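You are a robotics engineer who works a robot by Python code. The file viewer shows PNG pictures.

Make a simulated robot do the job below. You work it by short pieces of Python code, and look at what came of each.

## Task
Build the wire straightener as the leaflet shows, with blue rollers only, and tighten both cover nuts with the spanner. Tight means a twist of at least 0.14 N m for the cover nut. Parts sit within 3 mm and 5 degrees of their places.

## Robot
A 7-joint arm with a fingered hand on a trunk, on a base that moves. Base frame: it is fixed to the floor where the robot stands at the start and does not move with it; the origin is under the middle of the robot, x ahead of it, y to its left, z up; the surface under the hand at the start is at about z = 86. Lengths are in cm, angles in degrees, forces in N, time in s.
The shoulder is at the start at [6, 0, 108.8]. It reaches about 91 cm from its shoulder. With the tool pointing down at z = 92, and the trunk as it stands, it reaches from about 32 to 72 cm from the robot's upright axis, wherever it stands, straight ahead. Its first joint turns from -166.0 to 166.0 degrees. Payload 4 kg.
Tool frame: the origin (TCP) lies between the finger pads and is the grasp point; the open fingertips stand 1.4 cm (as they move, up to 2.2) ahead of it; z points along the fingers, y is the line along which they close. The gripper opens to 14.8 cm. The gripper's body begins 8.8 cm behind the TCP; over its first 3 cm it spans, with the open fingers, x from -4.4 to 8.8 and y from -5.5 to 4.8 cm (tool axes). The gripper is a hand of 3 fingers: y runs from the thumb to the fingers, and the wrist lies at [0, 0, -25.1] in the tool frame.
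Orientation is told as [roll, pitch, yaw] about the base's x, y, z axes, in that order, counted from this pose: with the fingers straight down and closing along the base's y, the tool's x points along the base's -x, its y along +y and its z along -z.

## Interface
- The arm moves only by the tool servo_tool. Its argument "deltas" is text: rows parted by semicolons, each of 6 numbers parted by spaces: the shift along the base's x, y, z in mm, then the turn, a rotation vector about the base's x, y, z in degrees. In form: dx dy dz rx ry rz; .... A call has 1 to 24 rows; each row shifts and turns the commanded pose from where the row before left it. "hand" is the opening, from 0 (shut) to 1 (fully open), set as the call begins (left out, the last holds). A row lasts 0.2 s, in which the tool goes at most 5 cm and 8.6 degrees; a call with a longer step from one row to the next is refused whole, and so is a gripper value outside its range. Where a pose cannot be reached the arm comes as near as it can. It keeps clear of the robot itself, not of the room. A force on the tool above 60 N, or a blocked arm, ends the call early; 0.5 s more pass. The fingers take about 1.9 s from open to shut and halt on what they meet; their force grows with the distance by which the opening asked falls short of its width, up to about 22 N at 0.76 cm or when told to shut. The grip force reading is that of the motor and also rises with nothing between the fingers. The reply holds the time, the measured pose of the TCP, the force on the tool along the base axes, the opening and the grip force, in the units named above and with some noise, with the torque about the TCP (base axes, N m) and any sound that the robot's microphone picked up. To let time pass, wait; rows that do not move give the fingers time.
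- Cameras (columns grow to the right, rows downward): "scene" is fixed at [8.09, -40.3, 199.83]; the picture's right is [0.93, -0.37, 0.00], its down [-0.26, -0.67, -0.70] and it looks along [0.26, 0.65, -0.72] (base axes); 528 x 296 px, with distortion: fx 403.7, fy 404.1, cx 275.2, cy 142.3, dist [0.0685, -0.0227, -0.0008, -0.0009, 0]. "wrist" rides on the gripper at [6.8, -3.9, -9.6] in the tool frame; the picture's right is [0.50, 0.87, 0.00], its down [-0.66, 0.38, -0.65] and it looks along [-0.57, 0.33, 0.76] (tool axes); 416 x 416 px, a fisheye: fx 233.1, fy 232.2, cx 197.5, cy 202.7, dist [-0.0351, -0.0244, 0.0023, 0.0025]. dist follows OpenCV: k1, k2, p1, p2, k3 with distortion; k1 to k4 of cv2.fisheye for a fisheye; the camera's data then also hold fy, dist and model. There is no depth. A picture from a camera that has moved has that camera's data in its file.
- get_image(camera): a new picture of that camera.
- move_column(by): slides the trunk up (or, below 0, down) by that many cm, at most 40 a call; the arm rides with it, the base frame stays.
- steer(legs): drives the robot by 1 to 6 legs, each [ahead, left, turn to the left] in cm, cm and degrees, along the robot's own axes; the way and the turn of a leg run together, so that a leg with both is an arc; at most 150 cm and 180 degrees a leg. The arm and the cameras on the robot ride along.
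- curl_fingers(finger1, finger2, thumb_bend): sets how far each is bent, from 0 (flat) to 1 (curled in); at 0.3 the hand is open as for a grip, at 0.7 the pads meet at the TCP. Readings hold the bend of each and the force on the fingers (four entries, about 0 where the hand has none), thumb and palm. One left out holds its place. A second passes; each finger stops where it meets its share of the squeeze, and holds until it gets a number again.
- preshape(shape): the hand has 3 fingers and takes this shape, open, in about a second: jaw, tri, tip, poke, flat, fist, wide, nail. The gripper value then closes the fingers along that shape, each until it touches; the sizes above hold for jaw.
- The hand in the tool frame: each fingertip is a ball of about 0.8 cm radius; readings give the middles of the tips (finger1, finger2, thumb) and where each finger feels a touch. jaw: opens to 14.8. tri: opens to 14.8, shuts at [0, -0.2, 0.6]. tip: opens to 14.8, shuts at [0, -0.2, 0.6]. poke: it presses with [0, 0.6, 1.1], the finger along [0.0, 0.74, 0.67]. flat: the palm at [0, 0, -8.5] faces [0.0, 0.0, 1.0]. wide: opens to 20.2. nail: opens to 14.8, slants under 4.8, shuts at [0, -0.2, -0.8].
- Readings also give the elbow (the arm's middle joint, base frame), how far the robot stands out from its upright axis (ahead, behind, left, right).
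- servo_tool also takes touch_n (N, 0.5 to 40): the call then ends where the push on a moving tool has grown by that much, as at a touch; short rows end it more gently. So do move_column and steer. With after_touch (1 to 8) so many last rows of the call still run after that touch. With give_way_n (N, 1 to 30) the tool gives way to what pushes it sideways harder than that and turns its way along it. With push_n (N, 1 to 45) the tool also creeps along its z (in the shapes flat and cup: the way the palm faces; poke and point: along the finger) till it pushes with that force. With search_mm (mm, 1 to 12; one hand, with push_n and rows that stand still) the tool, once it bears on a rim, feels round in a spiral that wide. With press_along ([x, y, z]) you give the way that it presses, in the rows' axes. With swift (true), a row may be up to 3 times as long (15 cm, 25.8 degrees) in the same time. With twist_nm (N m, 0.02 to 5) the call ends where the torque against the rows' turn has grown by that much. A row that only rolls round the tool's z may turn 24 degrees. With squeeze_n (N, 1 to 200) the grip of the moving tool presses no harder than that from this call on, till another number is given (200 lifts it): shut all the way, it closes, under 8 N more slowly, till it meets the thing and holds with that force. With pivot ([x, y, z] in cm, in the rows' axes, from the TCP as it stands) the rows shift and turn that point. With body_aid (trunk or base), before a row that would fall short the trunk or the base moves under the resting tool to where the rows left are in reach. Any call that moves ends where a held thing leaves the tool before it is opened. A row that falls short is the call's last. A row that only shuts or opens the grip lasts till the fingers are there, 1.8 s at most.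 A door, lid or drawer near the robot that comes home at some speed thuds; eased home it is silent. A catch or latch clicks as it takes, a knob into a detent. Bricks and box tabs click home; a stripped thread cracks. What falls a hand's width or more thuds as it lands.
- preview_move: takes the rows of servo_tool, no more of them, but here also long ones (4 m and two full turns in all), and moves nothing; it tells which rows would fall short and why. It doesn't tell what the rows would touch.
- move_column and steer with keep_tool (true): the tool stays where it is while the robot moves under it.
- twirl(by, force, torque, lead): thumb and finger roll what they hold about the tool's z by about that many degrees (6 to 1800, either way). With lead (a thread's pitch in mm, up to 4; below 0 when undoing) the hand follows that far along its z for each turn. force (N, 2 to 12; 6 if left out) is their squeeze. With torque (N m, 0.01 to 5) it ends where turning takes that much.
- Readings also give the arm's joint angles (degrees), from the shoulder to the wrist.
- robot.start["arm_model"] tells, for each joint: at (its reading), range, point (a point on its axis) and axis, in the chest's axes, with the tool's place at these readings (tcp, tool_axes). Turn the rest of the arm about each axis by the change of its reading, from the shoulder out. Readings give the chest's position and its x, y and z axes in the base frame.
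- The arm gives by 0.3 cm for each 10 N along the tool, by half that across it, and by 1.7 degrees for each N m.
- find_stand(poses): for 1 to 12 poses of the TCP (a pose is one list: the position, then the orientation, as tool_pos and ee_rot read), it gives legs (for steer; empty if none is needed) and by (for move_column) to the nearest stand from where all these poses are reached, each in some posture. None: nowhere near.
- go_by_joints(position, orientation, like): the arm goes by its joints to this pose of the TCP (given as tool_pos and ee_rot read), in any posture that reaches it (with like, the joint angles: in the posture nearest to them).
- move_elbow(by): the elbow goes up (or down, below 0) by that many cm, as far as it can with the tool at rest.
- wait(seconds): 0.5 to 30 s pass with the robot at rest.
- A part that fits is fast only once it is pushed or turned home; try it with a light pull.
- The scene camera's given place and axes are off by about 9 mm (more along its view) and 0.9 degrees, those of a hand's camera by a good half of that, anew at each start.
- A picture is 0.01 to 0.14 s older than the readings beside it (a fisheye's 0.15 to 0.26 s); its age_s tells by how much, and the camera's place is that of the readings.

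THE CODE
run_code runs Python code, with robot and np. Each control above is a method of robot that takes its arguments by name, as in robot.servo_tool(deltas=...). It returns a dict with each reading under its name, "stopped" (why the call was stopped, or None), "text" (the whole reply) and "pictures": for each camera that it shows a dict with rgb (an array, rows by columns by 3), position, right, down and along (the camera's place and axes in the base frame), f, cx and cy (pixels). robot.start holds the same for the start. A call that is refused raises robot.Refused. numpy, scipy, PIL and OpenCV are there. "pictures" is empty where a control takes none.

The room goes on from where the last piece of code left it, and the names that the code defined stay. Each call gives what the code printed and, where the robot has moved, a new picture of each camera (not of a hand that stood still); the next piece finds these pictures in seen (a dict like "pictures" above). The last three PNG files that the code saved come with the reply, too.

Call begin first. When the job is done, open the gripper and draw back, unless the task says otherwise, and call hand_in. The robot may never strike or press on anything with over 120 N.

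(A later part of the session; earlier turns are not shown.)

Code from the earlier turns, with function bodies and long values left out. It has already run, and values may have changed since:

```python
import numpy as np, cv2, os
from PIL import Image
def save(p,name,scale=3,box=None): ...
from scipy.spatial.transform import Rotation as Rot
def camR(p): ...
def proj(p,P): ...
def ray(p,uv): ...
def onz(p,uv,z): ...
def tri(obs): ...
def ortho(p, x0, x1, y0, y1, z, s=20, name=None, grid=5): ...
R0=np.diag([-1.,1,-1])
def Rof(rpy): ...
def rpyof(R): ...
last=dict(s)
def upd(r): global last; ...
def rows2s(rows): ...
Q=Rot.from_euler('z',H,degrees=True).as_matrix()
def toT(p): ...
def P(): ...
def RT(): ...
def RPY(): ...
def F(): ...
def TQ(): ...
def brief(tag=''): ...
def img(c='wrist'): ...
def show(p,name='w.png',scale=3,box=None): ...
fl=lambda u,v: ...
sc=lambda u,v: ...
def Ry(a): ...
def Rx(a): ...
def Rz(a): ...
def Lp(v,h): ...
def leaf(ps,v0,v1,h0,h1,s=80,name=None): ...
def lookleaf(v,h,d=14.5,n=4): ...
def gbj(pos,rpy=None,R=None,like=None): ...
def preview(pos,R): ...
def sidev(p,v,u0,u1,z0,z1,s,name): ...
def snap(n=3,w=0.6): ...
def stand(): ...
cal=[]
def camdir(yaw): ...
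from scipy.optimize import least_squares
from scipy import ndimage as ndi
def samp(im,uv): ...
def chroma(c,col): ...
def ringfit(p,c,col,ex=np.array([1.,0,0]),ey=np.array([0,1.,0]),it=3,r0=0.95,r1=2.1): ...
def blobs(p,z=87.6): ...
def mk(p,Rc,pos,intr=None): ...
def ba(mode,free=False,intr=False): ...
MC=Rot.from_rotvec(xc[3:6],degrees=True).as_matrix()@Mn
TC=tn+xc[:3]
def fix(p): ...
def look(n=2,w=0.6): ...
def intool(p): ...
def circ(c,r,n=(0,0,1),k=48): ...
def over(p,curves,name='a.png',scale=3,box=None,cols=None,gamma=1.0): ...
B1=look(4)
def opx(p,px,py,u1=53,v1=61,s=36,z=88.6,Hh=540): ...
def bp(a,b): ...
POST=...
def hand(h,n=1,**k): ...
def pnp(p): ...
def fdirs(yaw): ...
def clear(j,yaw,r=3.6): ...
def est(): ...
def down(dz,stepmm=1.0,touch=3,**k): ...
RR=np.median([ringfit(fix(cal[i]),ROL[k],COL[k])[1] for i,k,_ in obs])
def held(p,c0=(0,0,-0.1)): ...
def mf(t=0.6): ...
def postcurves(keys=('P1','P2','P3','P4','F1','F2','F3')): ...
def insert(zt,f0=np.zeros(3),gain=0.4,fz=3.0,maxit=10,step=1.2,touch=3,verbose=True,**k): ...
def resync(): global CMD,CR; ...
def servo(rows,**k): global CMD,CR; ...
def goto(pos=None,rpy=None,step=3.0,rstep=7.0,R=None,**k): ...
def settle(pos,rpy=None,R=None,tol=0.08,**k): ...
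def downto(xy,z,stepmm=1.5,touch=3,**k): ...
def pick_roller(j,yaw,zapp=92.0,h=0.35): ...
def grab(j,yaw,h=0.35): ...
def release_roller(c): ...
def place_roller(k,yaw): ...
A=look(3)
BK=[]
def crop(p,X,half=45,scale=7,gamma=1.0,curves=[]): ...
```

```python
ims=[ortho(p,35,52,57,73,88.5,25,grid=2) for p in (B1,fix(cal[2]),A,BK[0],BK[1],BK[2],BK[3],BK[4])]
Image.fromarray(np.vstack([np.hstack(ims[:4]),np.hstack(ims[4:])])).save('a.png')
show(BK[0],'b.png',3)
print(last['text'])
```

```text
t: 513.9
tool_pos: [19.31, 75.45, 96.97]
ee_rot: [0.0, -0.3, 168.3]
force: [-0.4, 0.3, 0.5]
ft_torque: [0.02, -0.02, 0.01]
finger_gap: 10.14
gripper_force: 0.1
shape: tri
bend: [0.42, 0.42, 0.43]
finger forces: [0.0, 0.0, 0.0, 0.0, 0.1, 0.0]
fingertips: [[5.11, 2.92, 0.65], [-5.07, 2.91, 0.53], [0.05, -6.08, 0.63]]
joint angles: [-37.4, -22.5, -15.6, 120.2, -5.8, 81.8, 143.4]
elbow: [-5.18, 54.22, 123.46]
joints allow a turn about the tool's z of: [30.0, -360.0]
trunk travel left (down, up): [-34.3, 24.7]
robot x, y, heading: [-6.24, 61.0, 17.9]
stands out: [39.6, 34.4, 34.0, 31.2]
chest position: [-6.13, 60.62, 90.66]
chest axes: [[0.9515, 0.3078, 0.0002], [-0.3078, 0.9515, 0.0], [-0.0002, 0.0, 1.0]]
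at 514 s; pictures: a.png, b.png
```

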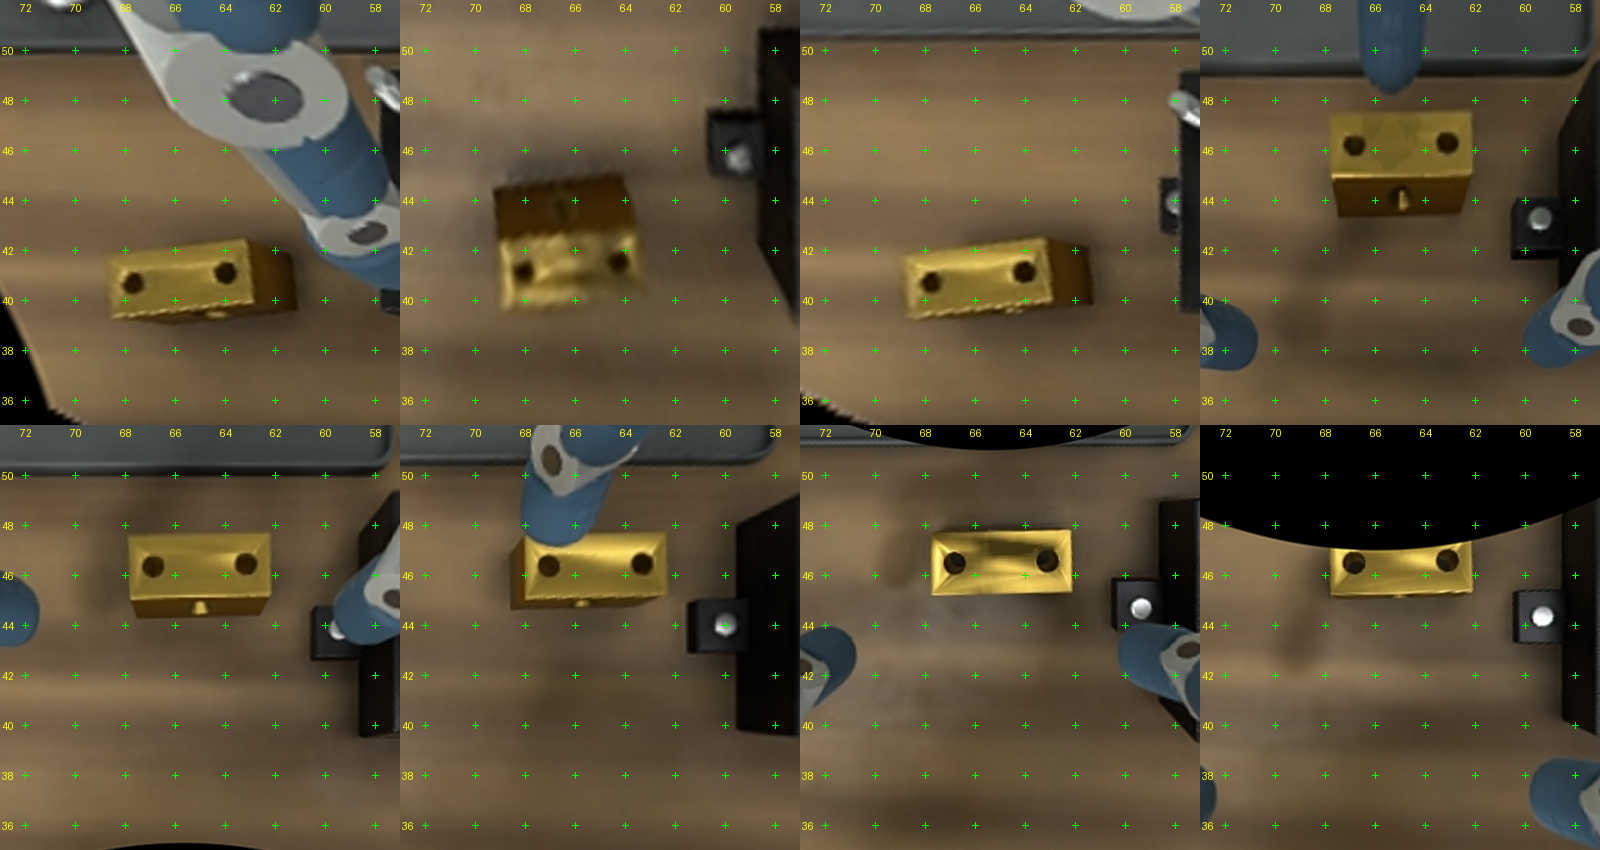

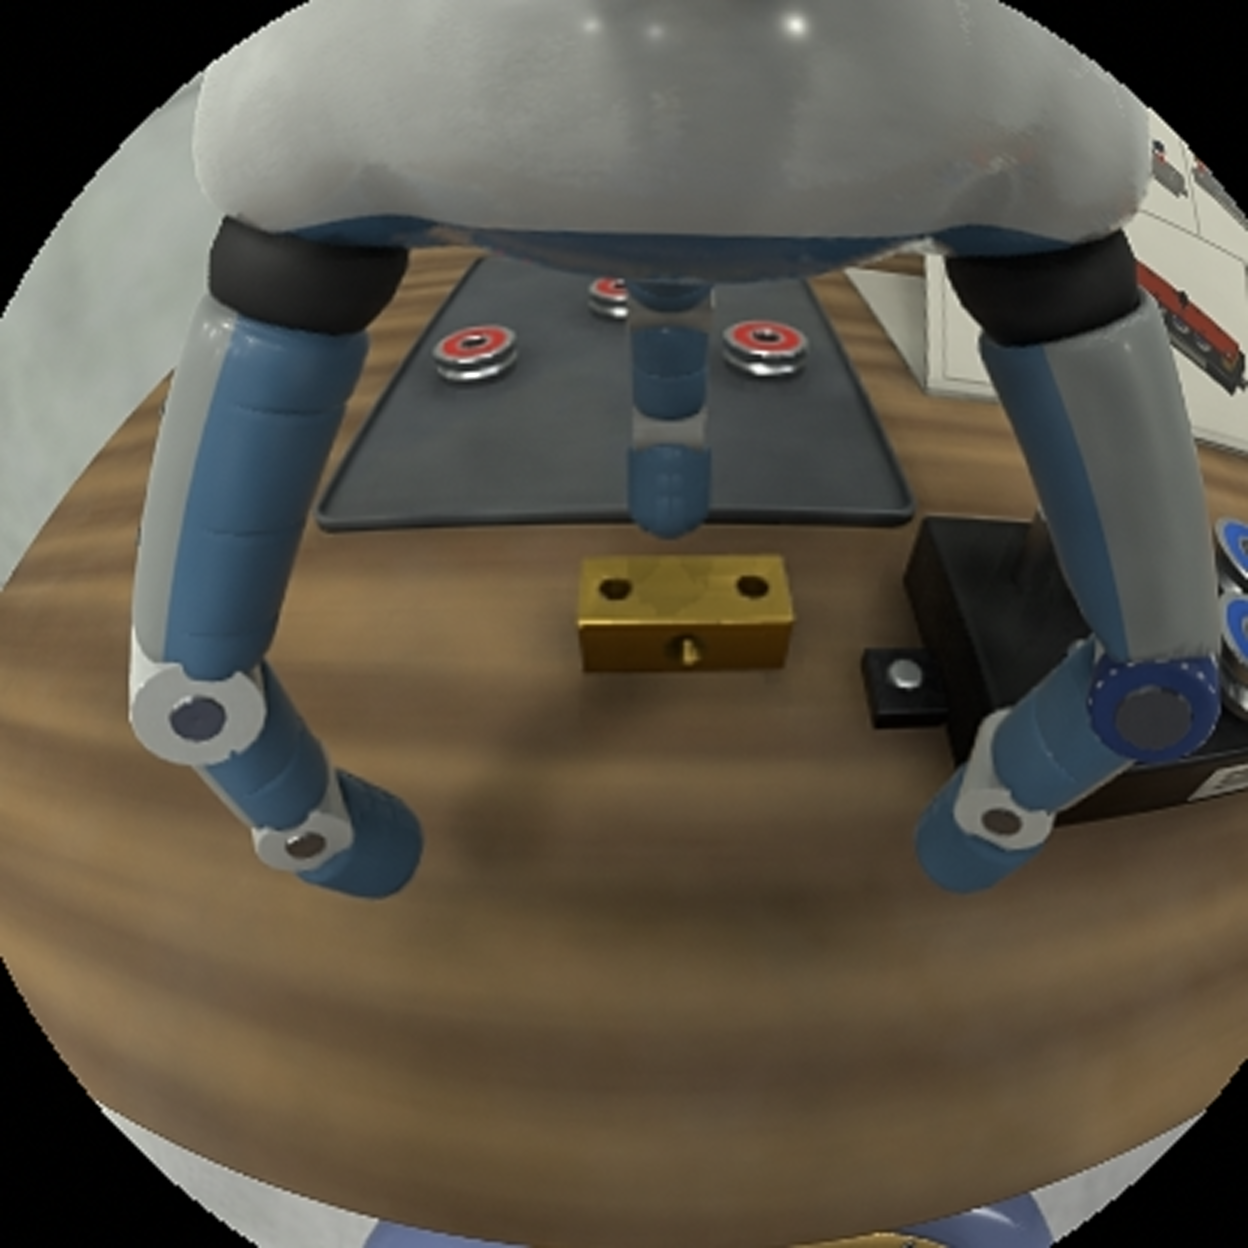

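```python
goto([52,66,96],[0,0,-210]);goto([52,66,92],[0,0,-210]);BK.append(look(4));brief()
goto([50,66,97],[0,0,-210]);
Image.fromarray(np.hstack([crop(BK[i],[46.4,65,87.3],50,8,0.6) for i in (0,5)])).save('a.png')
Image.fromarray(np.vstack([np.hstack([ortho(BK[i],43,50,61,69,88.2,70,grid=1) for i in r]) for r in ((0,1,2),(3,4,5))])).save('b.png')
```

```text
t 516.5 P [52.09 66.17 92.2 ] rpy [  0.1   0.2 150.2] F [0.4 0.1 0.5] T [-0.02  0.02  0.  ] gap 10.14 gf 0.0 stop None
at 517 s; pictures: scene, wrist, a.png, b.png
```

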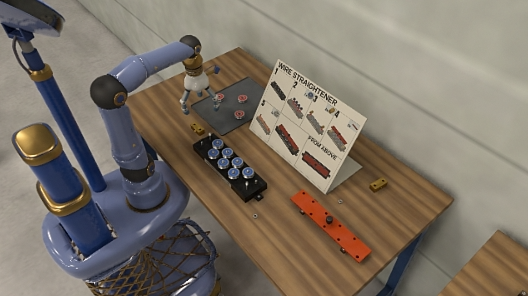

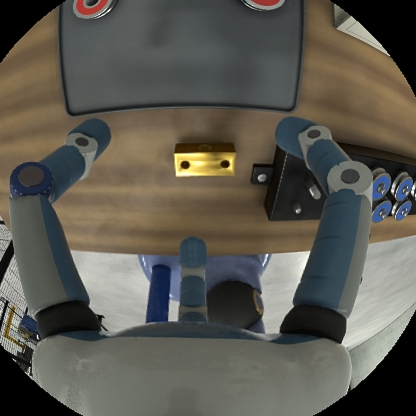

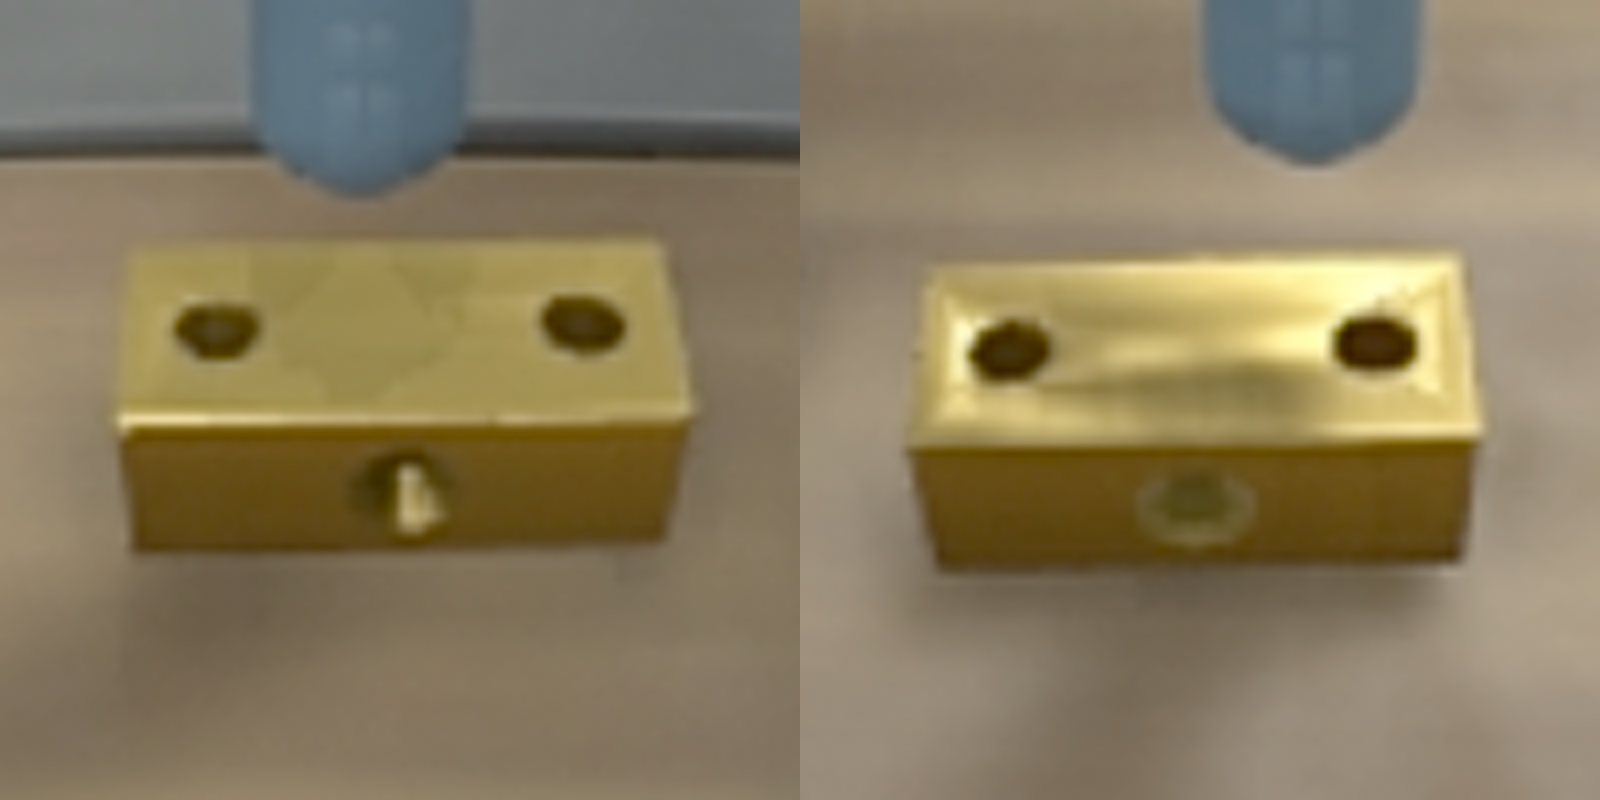

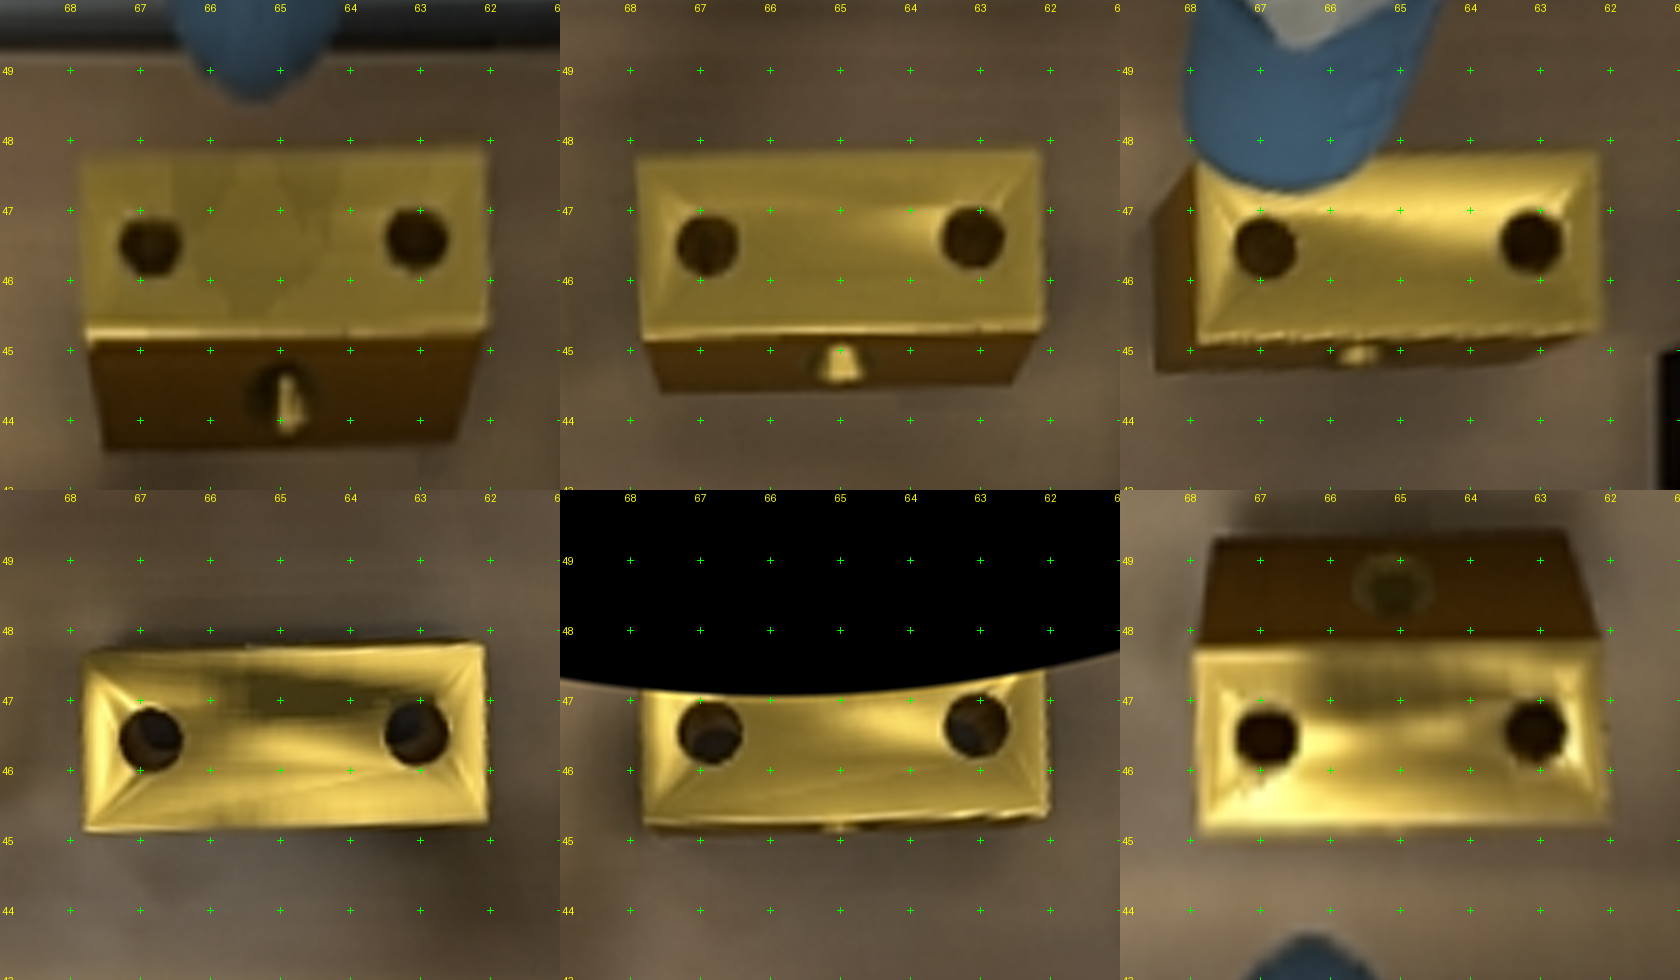

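```python
POST.update(SL=bp(1.9,13.5),SR=bp(-1.9,-13.5),pL=bp(-1.9,13.5),pR=bp(1.9,-13.5))
KEYS=['P1','P2','P3','P4','F1','F2','F3']
SV=[]
for pos,yaw in [((42,52,97.5),-210),((42,34,97.5),-210),((44,30,97.5),-150),((45,46,97.5),-120),((48,33,97.5),-60),((47,33,97.5),0),((48,52,97.5),-10),((46,54,97.5),-70)]:
    goto(pos,[0,0,yaw],hand=1.0);SV.append(look(3))
MK=np.array([[*POST[k],90.95] for k in KEYS])
ob=[]
for i,p in enumerate(SV):
    for j in range(7):
        f=ringfit(p,MK[j],'b')
        if f and f[2]<0.03 and f[3]>69: ob.append((i,j,proj(p,f[0])))
print(len(ob),[sum(o[0]==i for o in ob) for i in range(len(SV))])
def moved(p,x):
    Rt=Rot.from_rotvec(x[3:],degrees=True).as_matrix()@p['R'];Pt=p['P']+x[:3]
    q=mk(p,MC@Rt.T,Pt+Rt@TC);q['P']=Pt;q['R']=Rt;return q
def res(x):
    cs=[moved(p,x[21+6*i:27+6*i]) for i,p in enumerate(SV)];X=x[:21].reshape(7,3)
    return np.r_[np.concatenate([proj(cs[i],X[j])-uv for i,j,uv in ob])/0.08,(x[21:].reshape(-1,6)/[.05,.05,.05,.06,.06,.06]).ravel()]
f=least_squares(res,np.r_[MK.ravel(),np.zeros(6*len(SV))]);MK=f.x[:21].reshape(7,3);print(MK.round(3),np.sqrt(np.mean(f.fun[:2*len(ob)]**2))*.08)
SV=[moved(p,f.x[21+6*i:27+6*i]) for i,p in enumerate(SV)]
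def studc(k,z): c=POST[k];return [circ([c[0],c[1],z],0.4)]
ims=[crop(SV[i],[*POST['SL'],91.5],28,7,0.7,studc('SL',92.6)+studc('pL',90.35)) for i in (0,6,7,3)]
ims2=[crop(SV[i],[*POST['SR'],91.5],28,7,0.7,studc('SR',92.6)+studc('pR',90.35)) for i in (1,2,4,5)]
Image.fromarray(np.vstack([np.hstack(ims),np.hstack(ims2)])).save('a.png')
ims=[ortho(SV[i],45.2,47.2,54,56,92.6,200,grid=0.5) for i in (0,6,7,3)];ims2=[ortho(SV[i],41.4,43.4,27,29,92.6,200,grid=0.5) for i in (1,2,4,5)]
Image.fromarray(np.vstack([np.hstack(ims),np.hstack(ims2)])).save('b.png')
```

```text
34 [3, 4, 4, 5, 6, 4, 5, 3]
[[46.258 50.542 90.913]
 [46.303 44.55  90.911]
 [46.304 38.596 90.882]
 [46.32  32.577 90.885]
 [42.364 47.564 90.946]
 [42.367 41.567 90.904]
 [42.388 35.519 90.925]] 0.03960449233338711
at 538 s; pictures: scene, wrist, a.png, b.png
```

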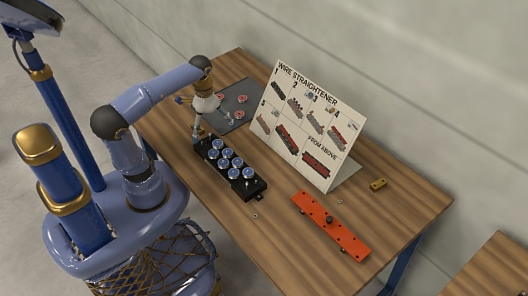

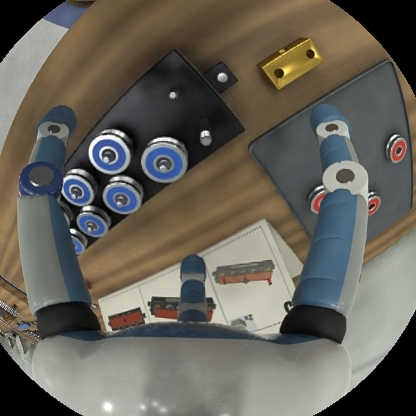

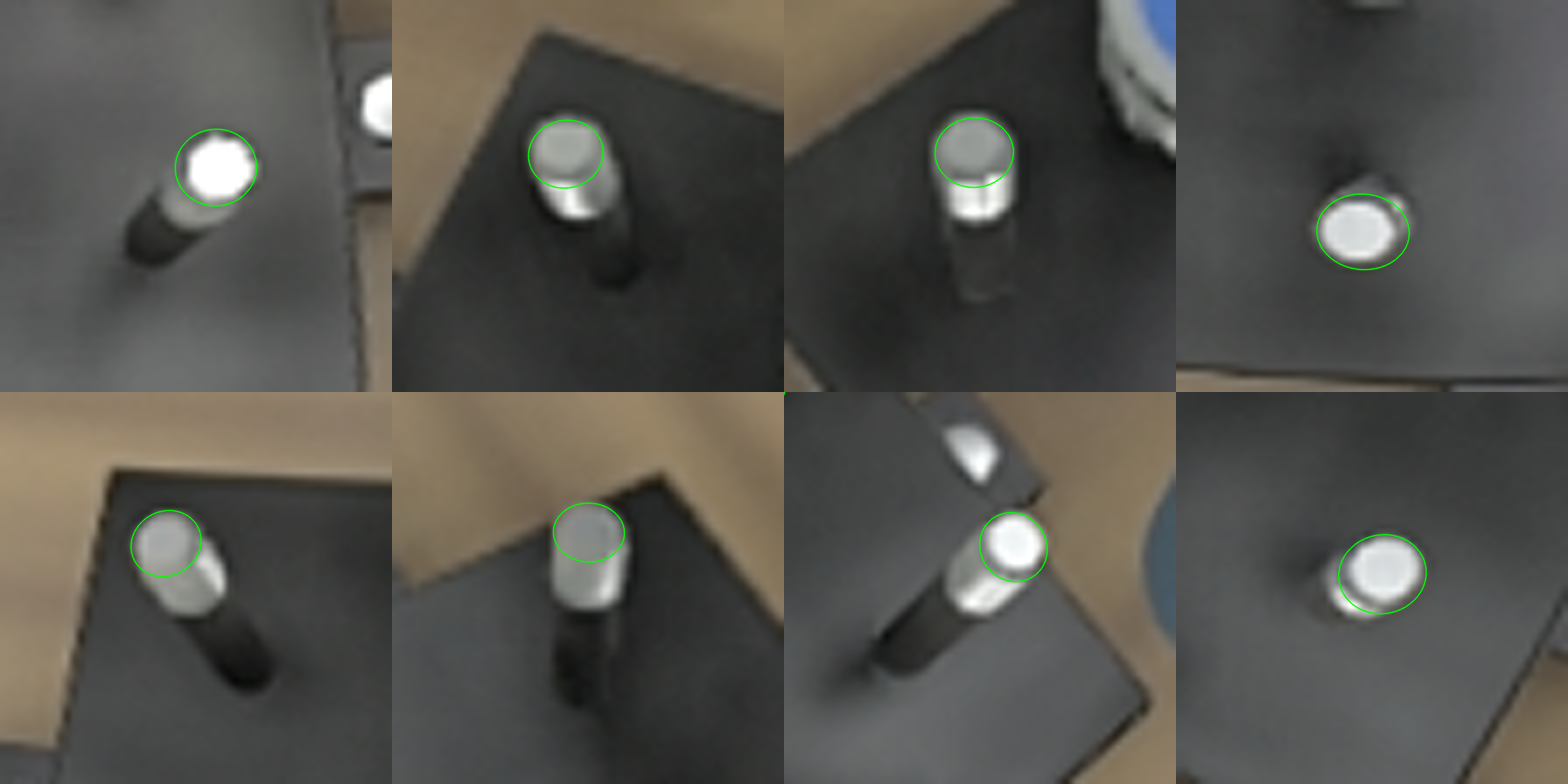

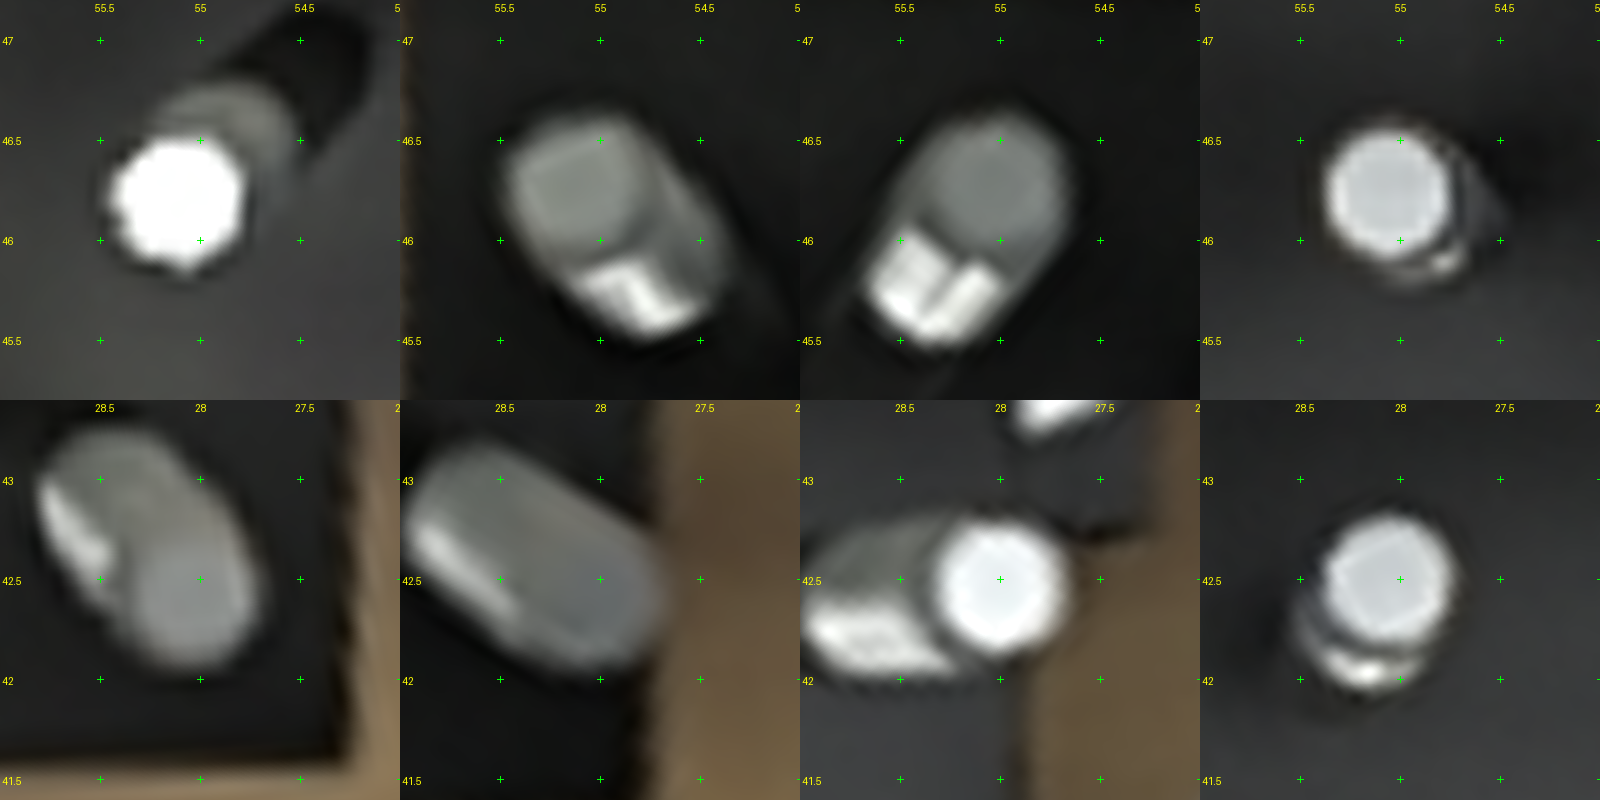

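```python
POST.update(SL=np.array([46.23,55.08]),SR=np.array([42.47,28.04]),pL=np.array([42.43,55.07]),pR=np.array([46.27,28.05]))
def darkfit(p,c,r=0.45,ex=np.array([1.,0,0]),ey=np.array([0,1.,0]),search=0.6,ch=0):
    c=np.array(c,float);s=0.04;g=np.arange(-search-0.8,search+0.8,s);X,Y=np.meshgrid(g,g,indexing='ij')
    uv=proj(p,c+X[...,None]*ex+Y[...,None]*ey);im=np.log(samp(p['rgb'],uv)[...,ch]+15)
    k=np.arange(-0.8,0.801,s);d=np.hypot(*np.meshgrid(k,k));K=((d>r+.03)&(d<r+0.25))/((d>r+.03)&(d<r+0.25)).sum()-(d<r-.03)/(d<r-.03).sum()
    S=cv2.filter2D(im,-1,K);S[np.hypot(X,Y)>search]=-9;i,j=np.unravel_index(S.argmax(),S.shape);sc_=S.max();c=c+g[i]*ex+g[j]*ey
    th=np.linspace(0,2*np.pi,48,endpoint=False);rs=np.linspace(r*0.4,r+0.25,40);D=np.cos(th)[:,None]*ex+np.sin(th)[:,None]*ey
    for it in range(2):
        v=samp(p['rgb'],proj(p,c+D[:,None,:]*rs[None,:,None]))[...,ch];pts=[]
        for i in range(48):
            lo=v[i,:12].mean();hi=v[i,-6:].mean()
            if hi<lo+15: continue
            b=np.nonzero(v[i,8:]>(lo+hi)/2)[0]
            if len(b) and b[0]>0:
                b=b[0]+8;f=((lo+hi)/2-v[i,b-1])/(v[i,b]-v[i,b-1]);rr=rs[b-1]+f*(rs[1]-rs[0]);pts.append((rr*np.cos(th[i]),rr*np.sin(th[i])))
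        pts=np.array(pts)
        if len(pts)<15: return c,0,9,sc_
        f=least_squares(lambda x:np.hypot(pts[:,0]-x[0],pts[:,1]-x[1])-x[2],[0,0,r],loss='soft_l1',f_scale=0.02);c=c+f.x[0]*ex+f.x[1]*ey
    return c,f.x[2],np.sqrt(np.mean(f.fun**2)),sc_
for k,g in enumerate([(46.47,66.87),(46.58,63.06)]):
    o=[]
    for p in (BK[0],BK[1],BK[2],BK[3],BK[5],SV[7]):
        f=darkfit(p,[*g,88.2]);o.append((p,proj(p,f[0])));print(np.round(f[0],2),np.round(f[1:],3))
    print(tri(o)[0])
upd(robot.preshape(shape='tri'))
goto([47.6,65.6,96],[0,0,-88.3],hand=0.40);goto([47.6,65.6,92],[0,0,-88.3]);A=look(3)
hs=[darkfit(A,[*g,88.2]) for g in [(46.47,66.87),(46.58,63.06)]];print(hs)
over(A,[circ(h[0],0.45) for h in hs],'a.png',4,(60,40,340,300));
```

```text
[46.47 66.85 88.2 ] [0.435 0.018 0.801]
[46.49 66.89 88.2 ] [0.442 0.013 0.808]
[46.45 66.93 88.2 ] [0.456 0.011 0.939]
[46.41 66.85 88.2 ] [0.464 0.009 1.258]
[46.44 66.9  88.2 ] [0.451 0.012 1.376]
[46.47 66.89 88.2 ] [0.449 0.011 0.877]
[46.45473301 66.88356929 88.21253656]
[46.58 63.05 88.2 ] [0.444 0.01  0.918]
[46.59 63.1  88.2 ] [0.444 0.008 0.899]
[46.54 63.13 88.2 ] [0.442 0.008 1.127]
[46.53 63.03 88.2 ] [0.474 0.029 1.121]
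[46.56 63.06 88.2 ] [0.451 0.015 1.155]
[46.55 63.09 88.2 ] [0.453 0.014 0.87 ]
[46.55361717 63.07536607 88.20553007]
[(array([46.48606226, 66.85413411, 88.2       ]), np.float64(0.46692641537729834), np.float64(0.010486641796038273), np.float64(0.7293465619995849)), (array([46.5772305 , 63.04505488, 88.2       ]), np.float64(0.4495757526411909), np.float64(0.01585383661248733), np.float64(1.1038991351300547))]
at 542 s; pictures: scene, wrist, a.png
```

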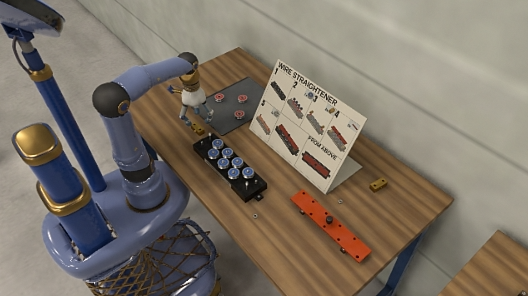

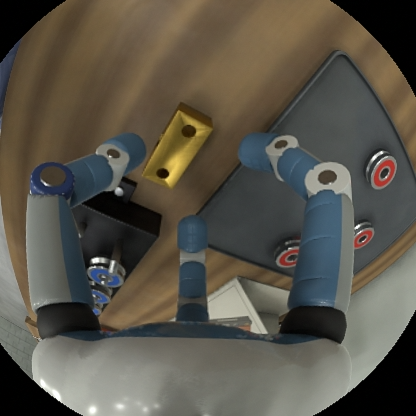

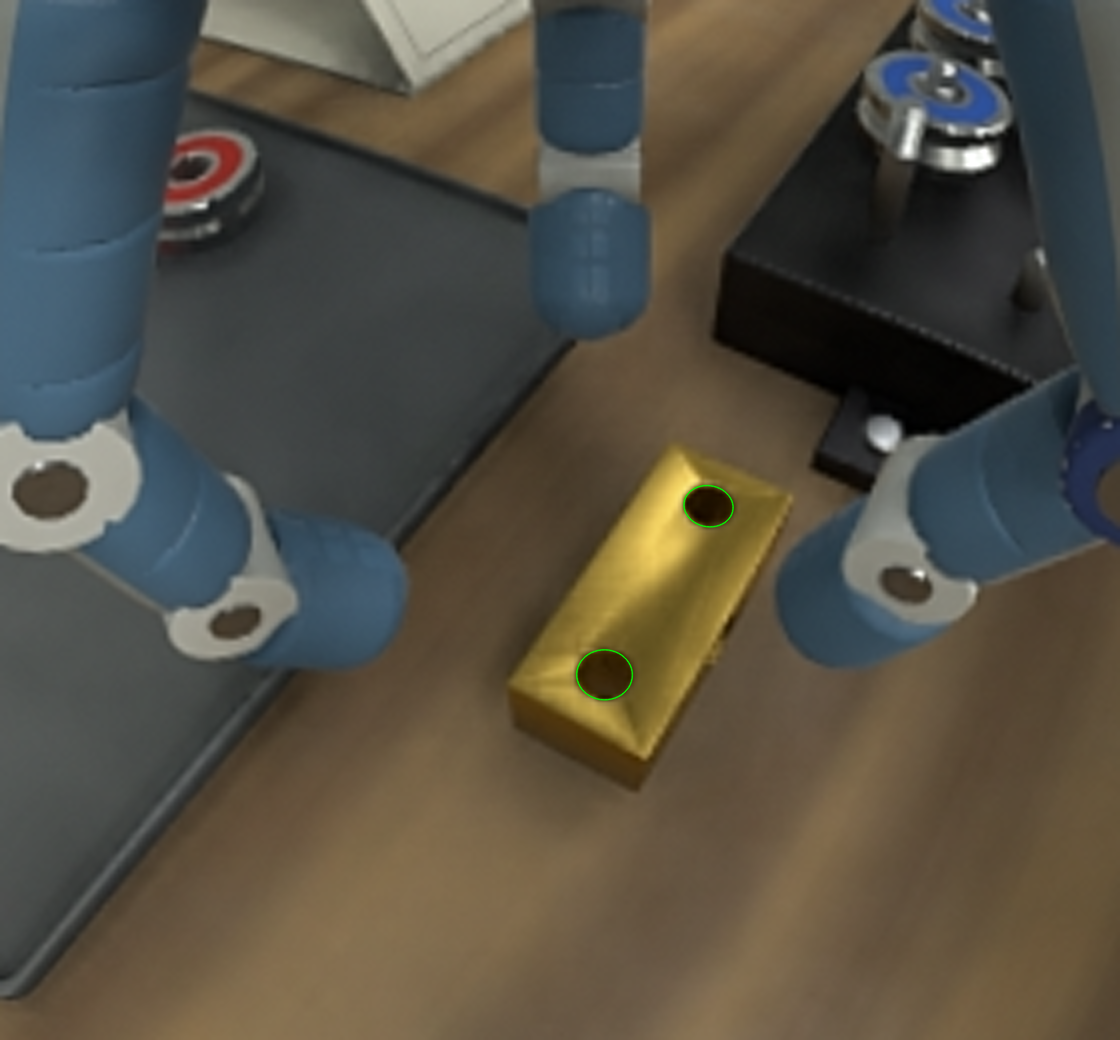

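```python
downto((47.6,65.6),87.95,3,2.5);brief();r=hand(0,3,squeeze_n=14);upd(robot.wait(seconds=0.8));print(last['text']);A=look(2)
def blockheld(p,g,z):
    q=intool(p);hs=[darkfit(q,[*a,z]) for a in g];return np.array([h[0] for h in hs]),[np.round(h[1:],3) for h in hs]
g=[(1.3,-1.1),(-2.5,-1.1)];zt=A['P'][2]-88.21
h0=blockheld(A,g,zt);print(h0,np.linalg.norm(h0[0][0]-h0[0][1]))
servo([[0,0,4,0,0,0]]*3+[[0,0,15,0,0,0]]*3);B=look(3);print(mf(),last['finger forces'],last['fingertips'])
h1=blockheld(B,g,zt);print(h1,np.linalg.norm(h1[0][0]-h1[0][1]))
over(intool(B),[circ(h,0.45) for h in h1[0]],'a.png',5,(90,90,300,280));
```

```text
t 544.8 P [47.38 65.58 88.08] rpy [  0.1   0.1 -88.2] F [-0.2  0.7 -0.4] T [-0.    0.02  0.02] gap 5.8 gf 0.1 stop None
t: 547.7
tool_pos: [24.56, 77.11, 88.1]
ee_rot: [0.1, 0.1, -70.0]
force: [1.2, 0.5, 0.7]
mean force: [0.6, 0.35, 0.02]
ft_torque: [0.0, 0.01, 0.02]
finger_gap: 3.15
gripper_force: 14.2
shape: tri
bend: [0.69, 0.7, 0.59]
finger forces: [7.7, 9.2, 0.0, 0.1, 16.0, 0.1]
fingertips: [[1.02, 0.78, 0.17], [-0.84, 0.88, 0.26], [0.0, -2.72, 0.56]]
touch: [[1.04, 0.28, 0.39], [-0.76, 0.24, 0.39], [0.05, -2.29, 0.59]]
joint angles: [-51.2, -10.5, -34.7, 125.4, -6.6, 63.4, 17.9]
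elbow: [0.34, 58.86, 124.54]
trunk travel left (down, up): [-34.3, 24.7]
robot x, y, heading: [-6.24, 61.0, 17.9]
stands out: [39.5, 34.4, 34.0, 31.2]
chest position: [-6.17, 60.57, 90.67]
chest axes: [[0.9515, 0.3078, -0.0001], [-0.3078, 0.9515, -0.0001], [0.0, 0.0001, 1.0]]
(array([[ 1.410096  , -1.04433832, -0.15550477],
       [-2.40199974, -1.02500293, -0.15550477]]), [array([0.464, 0.011, 0.639]), array([0.453, 0.015, 1.08 ])]) 3.8121447782080966
[ 0.44622752 -0.08355239 -2.61      ] [7.4, 9.0, 0.1, 0.0, 16.6, 0.0] [[1.14, 0.72, 0.35], [-0.73, 0.86, 0.32], [0.05, -2.86, 0.59]]
(array([[ 1.45686913, -1.13339341, -0.15550477],
       [-2.36020555, -1.06442012, -0.15550477]]), [array([0.461, 0.008, 0.757]), array([0.453, 0.017, 1.156])]) 3.817697794765201
at 551 s; pictures: scene, wrist, a.png
```

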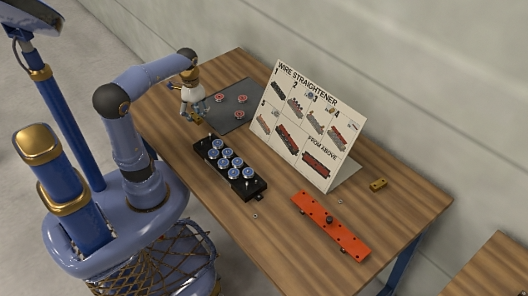

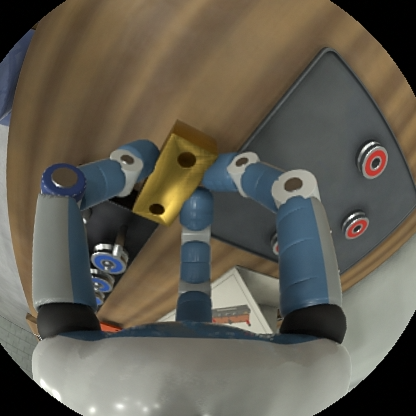

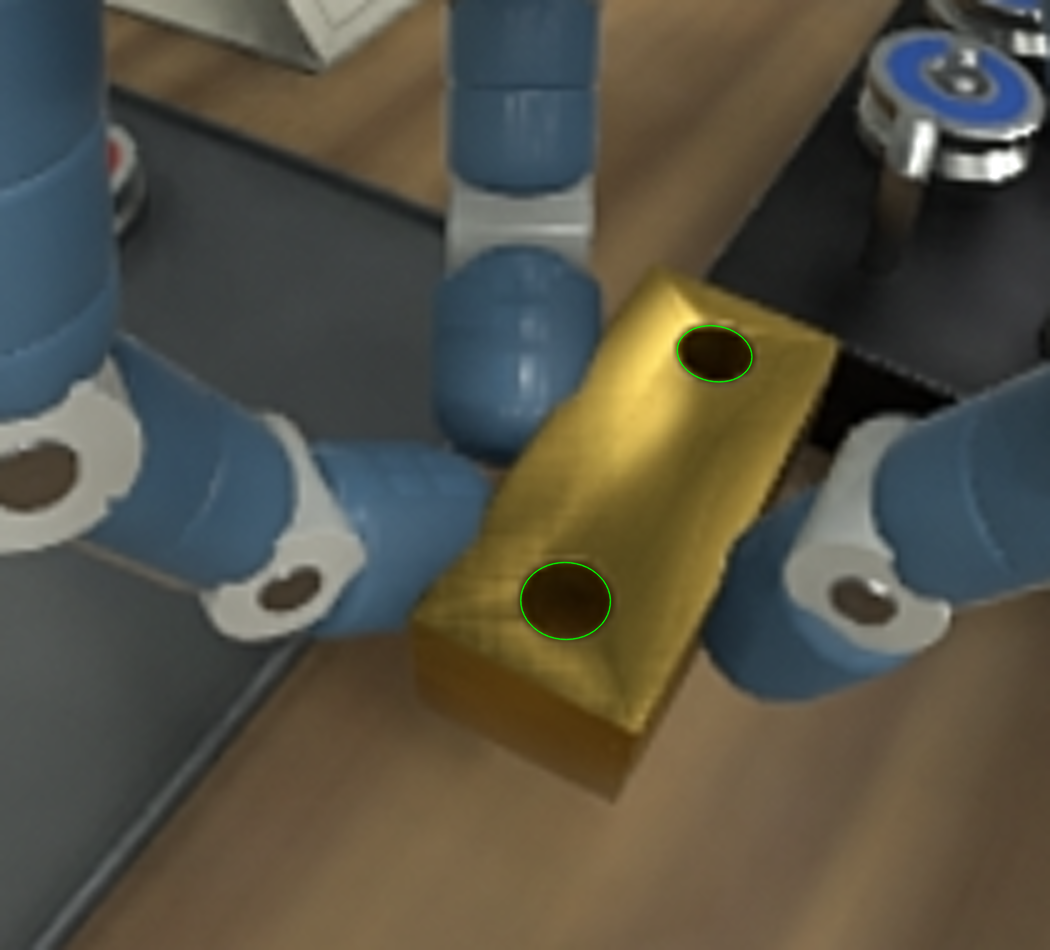

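```python
def seg(a,b,n=14,m=0.08): 
    a=np.array(a,float);b=np.array(b,float);t=np.linspace(m,1-m,n);return a+(b-a)*t[:,None],np.tile((b-a)/np.linalg.norm(b-a),(n,1))
def arc(c,r,n=24,a0=0,a1=360):
    t=np.radians(np.linspace(a0,a1,n,endpoint=(a1-a0)<360));return np.array(c)+r*np.c_[np.cos(t),np.sin(t),0*t],np.c_[-np.sin(t),np.cos(t),0*t]
def edgefit(ps,edges,R,t,free=(0,1,2,3,4,5),rng=(3,2,1.5,1.2),thr=6,prior=None):
    if isinstance(ps,dict): ps=[ps];edges=[edges]
    R=np.array(R,float);t=np.array(t,float);free=list(free)
    for w in rng:
        data=[]
        for p,ed in zip(ps,edges):
            X=np.vstack([e[0] for e in ed]);T=np.vstack([e[1] for e in ed])
            uv=proj(p,X@R.T+t);d=proj(p,(X+0.01*T)@R.T+t)-uv;d/=np.maximum(np.linalg.norm(d,axis=1)[:,None],1e-9);n=np.c_[-d[:,1],d[:,0]]
            ss=np.arange(-w-0.5,w+0.51,0.125);v=0
            for o in (-0.7,0,0.7): v=v+samp(p['rgb'],uv[:,None,:]+n[:,None,:]*ss[None,:,None]+o*d[:,None,:])/3
            g=np.linalg.norm(v[:,8:]-v[:,:-8],axis=2);g=ndi.gaussian_filter1d(g,2,axis=1);s2=ss[4:-4];j=g.argmax(1)
            ok=(g.max(1)>thr)&(j>0)&(j<len(s2)-1)&(uv.min(1)>2)&(uv.max(1)<413)
            data.append((p,X[ok],n[ok],(uv+n*s2[j][:,None])[ok]))
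        def pose(y):
            x=np.zeros(6);x[free]=y;return Rot.from_rotvec(x[3:],degrees=True).as_matrix()@R,t+x[:3]
        def res(y):
            Rn,tn_=pose(y);return np.concatenate([((proj(p,X@Rn.T+tn_)-m)*n).sum(1) for p,X,n,m in data])
        f=least_squares(res,np.zeros(len(free)),loss='cauchy',f_scale=0.3);R,t=pose(f.x)
    return R,t,np.median(np.abs(f.fun)),len(f.fun)
def blockedges(cam,R,t,L=2.89,Wd=1.3,Hh=2.3,down=1):
    # object frame: origin on top face, x along length; body extends to z=down*Hh
    c=R.T@(cam-t);z=down*Hh;E=[arc([1.905,0,0],0.45),arc([-1.905,0,0],0.45)]
    for s_ in (1,-1):
        E+=[seg([-L,s_*Wd,0],[L,s_*Wd,0],24),seg([s_*L,-Wd,0],[s_*L,Wd,0],12)]
    vis={}
    for s_ in (1,-1):
        vis['x',s_]=s_*c[0]>L+0.5;vis['y',s_]=s_*c[1]>Wd+0.5
        if vis['x',s_]:E.append(seg([s_*L,-Wd,z],[s_*L,Wd,z],14))
        if vis['y',s_]:E.append(seg([-L,s_*Wd,z],[L,s_*Wd,z],24))
    for a in (1,-1):
        for b in (1,-1):
            if vis['x',a]!=vis['y',b]:E.append(seg([a*L,b*Wd,0],[a*L,b*Wd,z],10))
    return E
def fitblock(p,t0,R0_=np.eye(3)):
    q=intool(p);E=blockedges(TC,R0_,np.array(t0));R,t,e,n=edgefit(q,E,R0_,t0)
    print(' block in hand t',t.round(3),'rot',Rot.from_matrix(R).as_rotvec(degrees=True).round(2),'err',round(e,3),n);return R,t,E
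Ra,ta,E=fitblock(A,h0[0].mean(0));Rb_,tb,E=fitblock(B,h1[0].mean(0))
Image.fromarray(np.hstack([over(intool(p),[e[0]@R.T+t for e in E],None,7,(115,105,245,245),gamma=0.7) for p,R,t in ((A,Ra,ta),(B,Rb_,tb))])).save('a.png')
print('tool tilt at A',rpyof(A['R']))
```

```text
block in hand t [-0.564 -1.027 -0.069] rot [-1.6  -0.64 -0.08] err 0.196 140
 block in hand t [-0.547 -1.084 -0.039] rot [-2.15 -0.96 -0.8 ] err 0.197 143
tool tilt at A [  0.0723576    0.05714668 -88.24049545]
at 551 s; pictures: a.png
```

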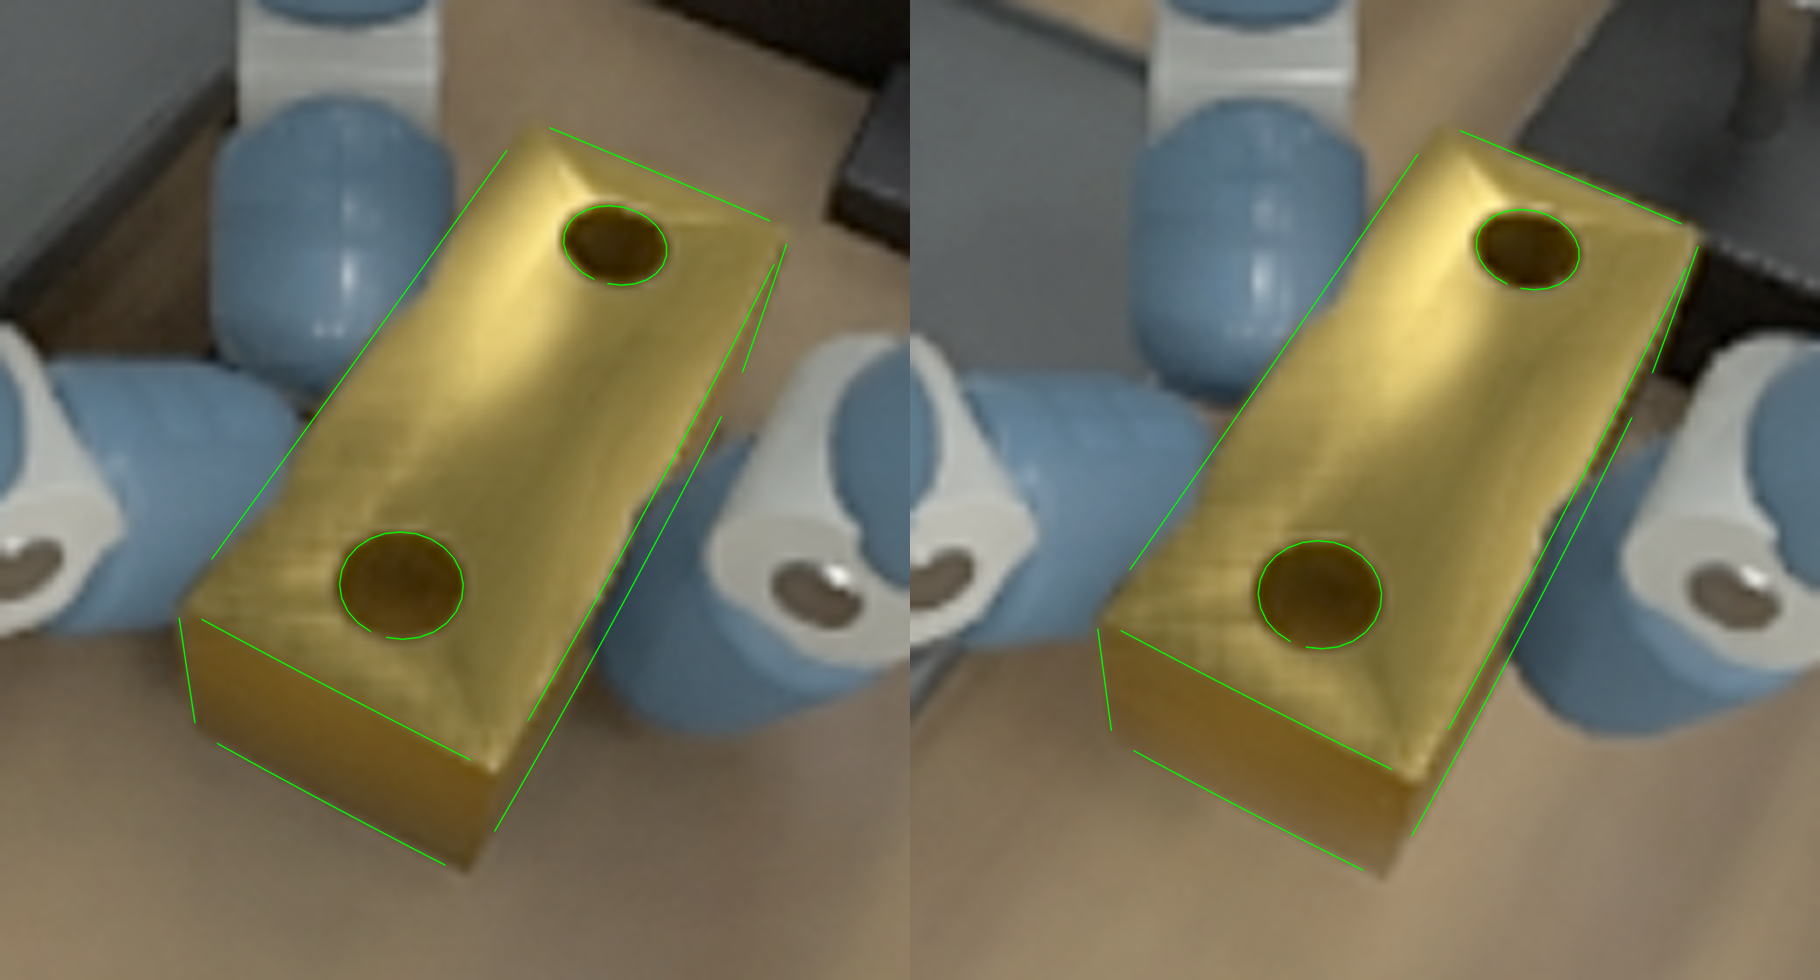

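```python
def refine(p,marks=None,col='b'):
    marks=MK if marks is None else marks;ob=[]
    for X in marks:
        f=ringfit(p,X,col)
        if f and f[2]<0.03 and f[3]>60 and np.linalg.norm(f[0]-X)<0.4: ob.append((X,proj(p,f[0]),f[1]))
    if not ob: return p
    def res(x):
        q=moved(p,x);return np.r_[np.concatenate([proj(q,X)-uv for X,uv,_ in ob])/0.08,x/[.06,.06,.06,.07,.07,.07]]
    f=least_squares(res,np.zeros(6));q=moved(p,f.x);q['nm']=len(ob);return q
def align2(ha,hb,A_,B_):
    # tool yaw and TCP xy that put tool point ha on A_ and hb in line with B_
    d=(R0@(np.array(hb)-ha))[:2];e=np.array(B_)-A_
    yaw=np.degrees(np.arctan2(e[1],e[0])-np.arctan2(d[1],d[0]));yaw=(yaw+270)%360-270
    return yaw,np.array(A_)-(Rof([0,0,yaw])@ha)[:2]
goto([47.6,65.6,97.5],step=2);yaw,xy=align2(h1[0][1],h1[0][0],POST['SL'],POST['pL']);print(yaw,xy)
goto([xy[0],xy[1],97.5],[0,0,yaw],step=2,rstep=6);A=look(3);h1=blockheld(A,[a[:2] for a in h1[0]],zt);print(h1)
yaw,xy=align2(h1[0][1],h1[0][0],POST['SL'],POST['pL']);goto([xy[0],xy[1],95.2],[0,0,yaw],step=1);A=refine(look(3));f0=mf(1)
def holeerr(A,hs,ks): return [((A['P']+A['R']@(h+[0,0,2.3]))[:2]-POST[k]).round(2) for h,k in zip(hs,ks)]
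print(A.get('nm'),A['P'].round(2),rpyof(A['R']).round(2),holeerr(A,h1[0],['pL','SL']),f0,(Q.T@last['elbow']).round(1),last['joint angles'])
over(A,studc('SL',92.65)+studc('pL',90.35)+studc('pL',88.8)+[circ(m,RR) for m in MK],'a.png',4,(40,20,360,300));
```

```text
-0.8844253268175066 [43.88650551 56.18072431]
(array([[ 1.45640926, -1.13189532, -0.15550477],
       [-2.35057226, -1.06944854, -0.15550477]]), [array([0.451, 0.014, 0.886]), array([0.446, 0.023, 0.931])])
3 [44.1  56.21 95.2 ] [-0.25 -0.28 -1.2 ] [array([0.2 , 0.03]), array([0.21, 0.01])] [ 0.05543105 -0.40770994 -2.5       ] [ 15.2  41.2 118.8] [-70.6, -38.1, -47.4, 121.2, -27.4, 86.9, -57.6]
at 559 s; pictures: scene, wrist, a.png
```

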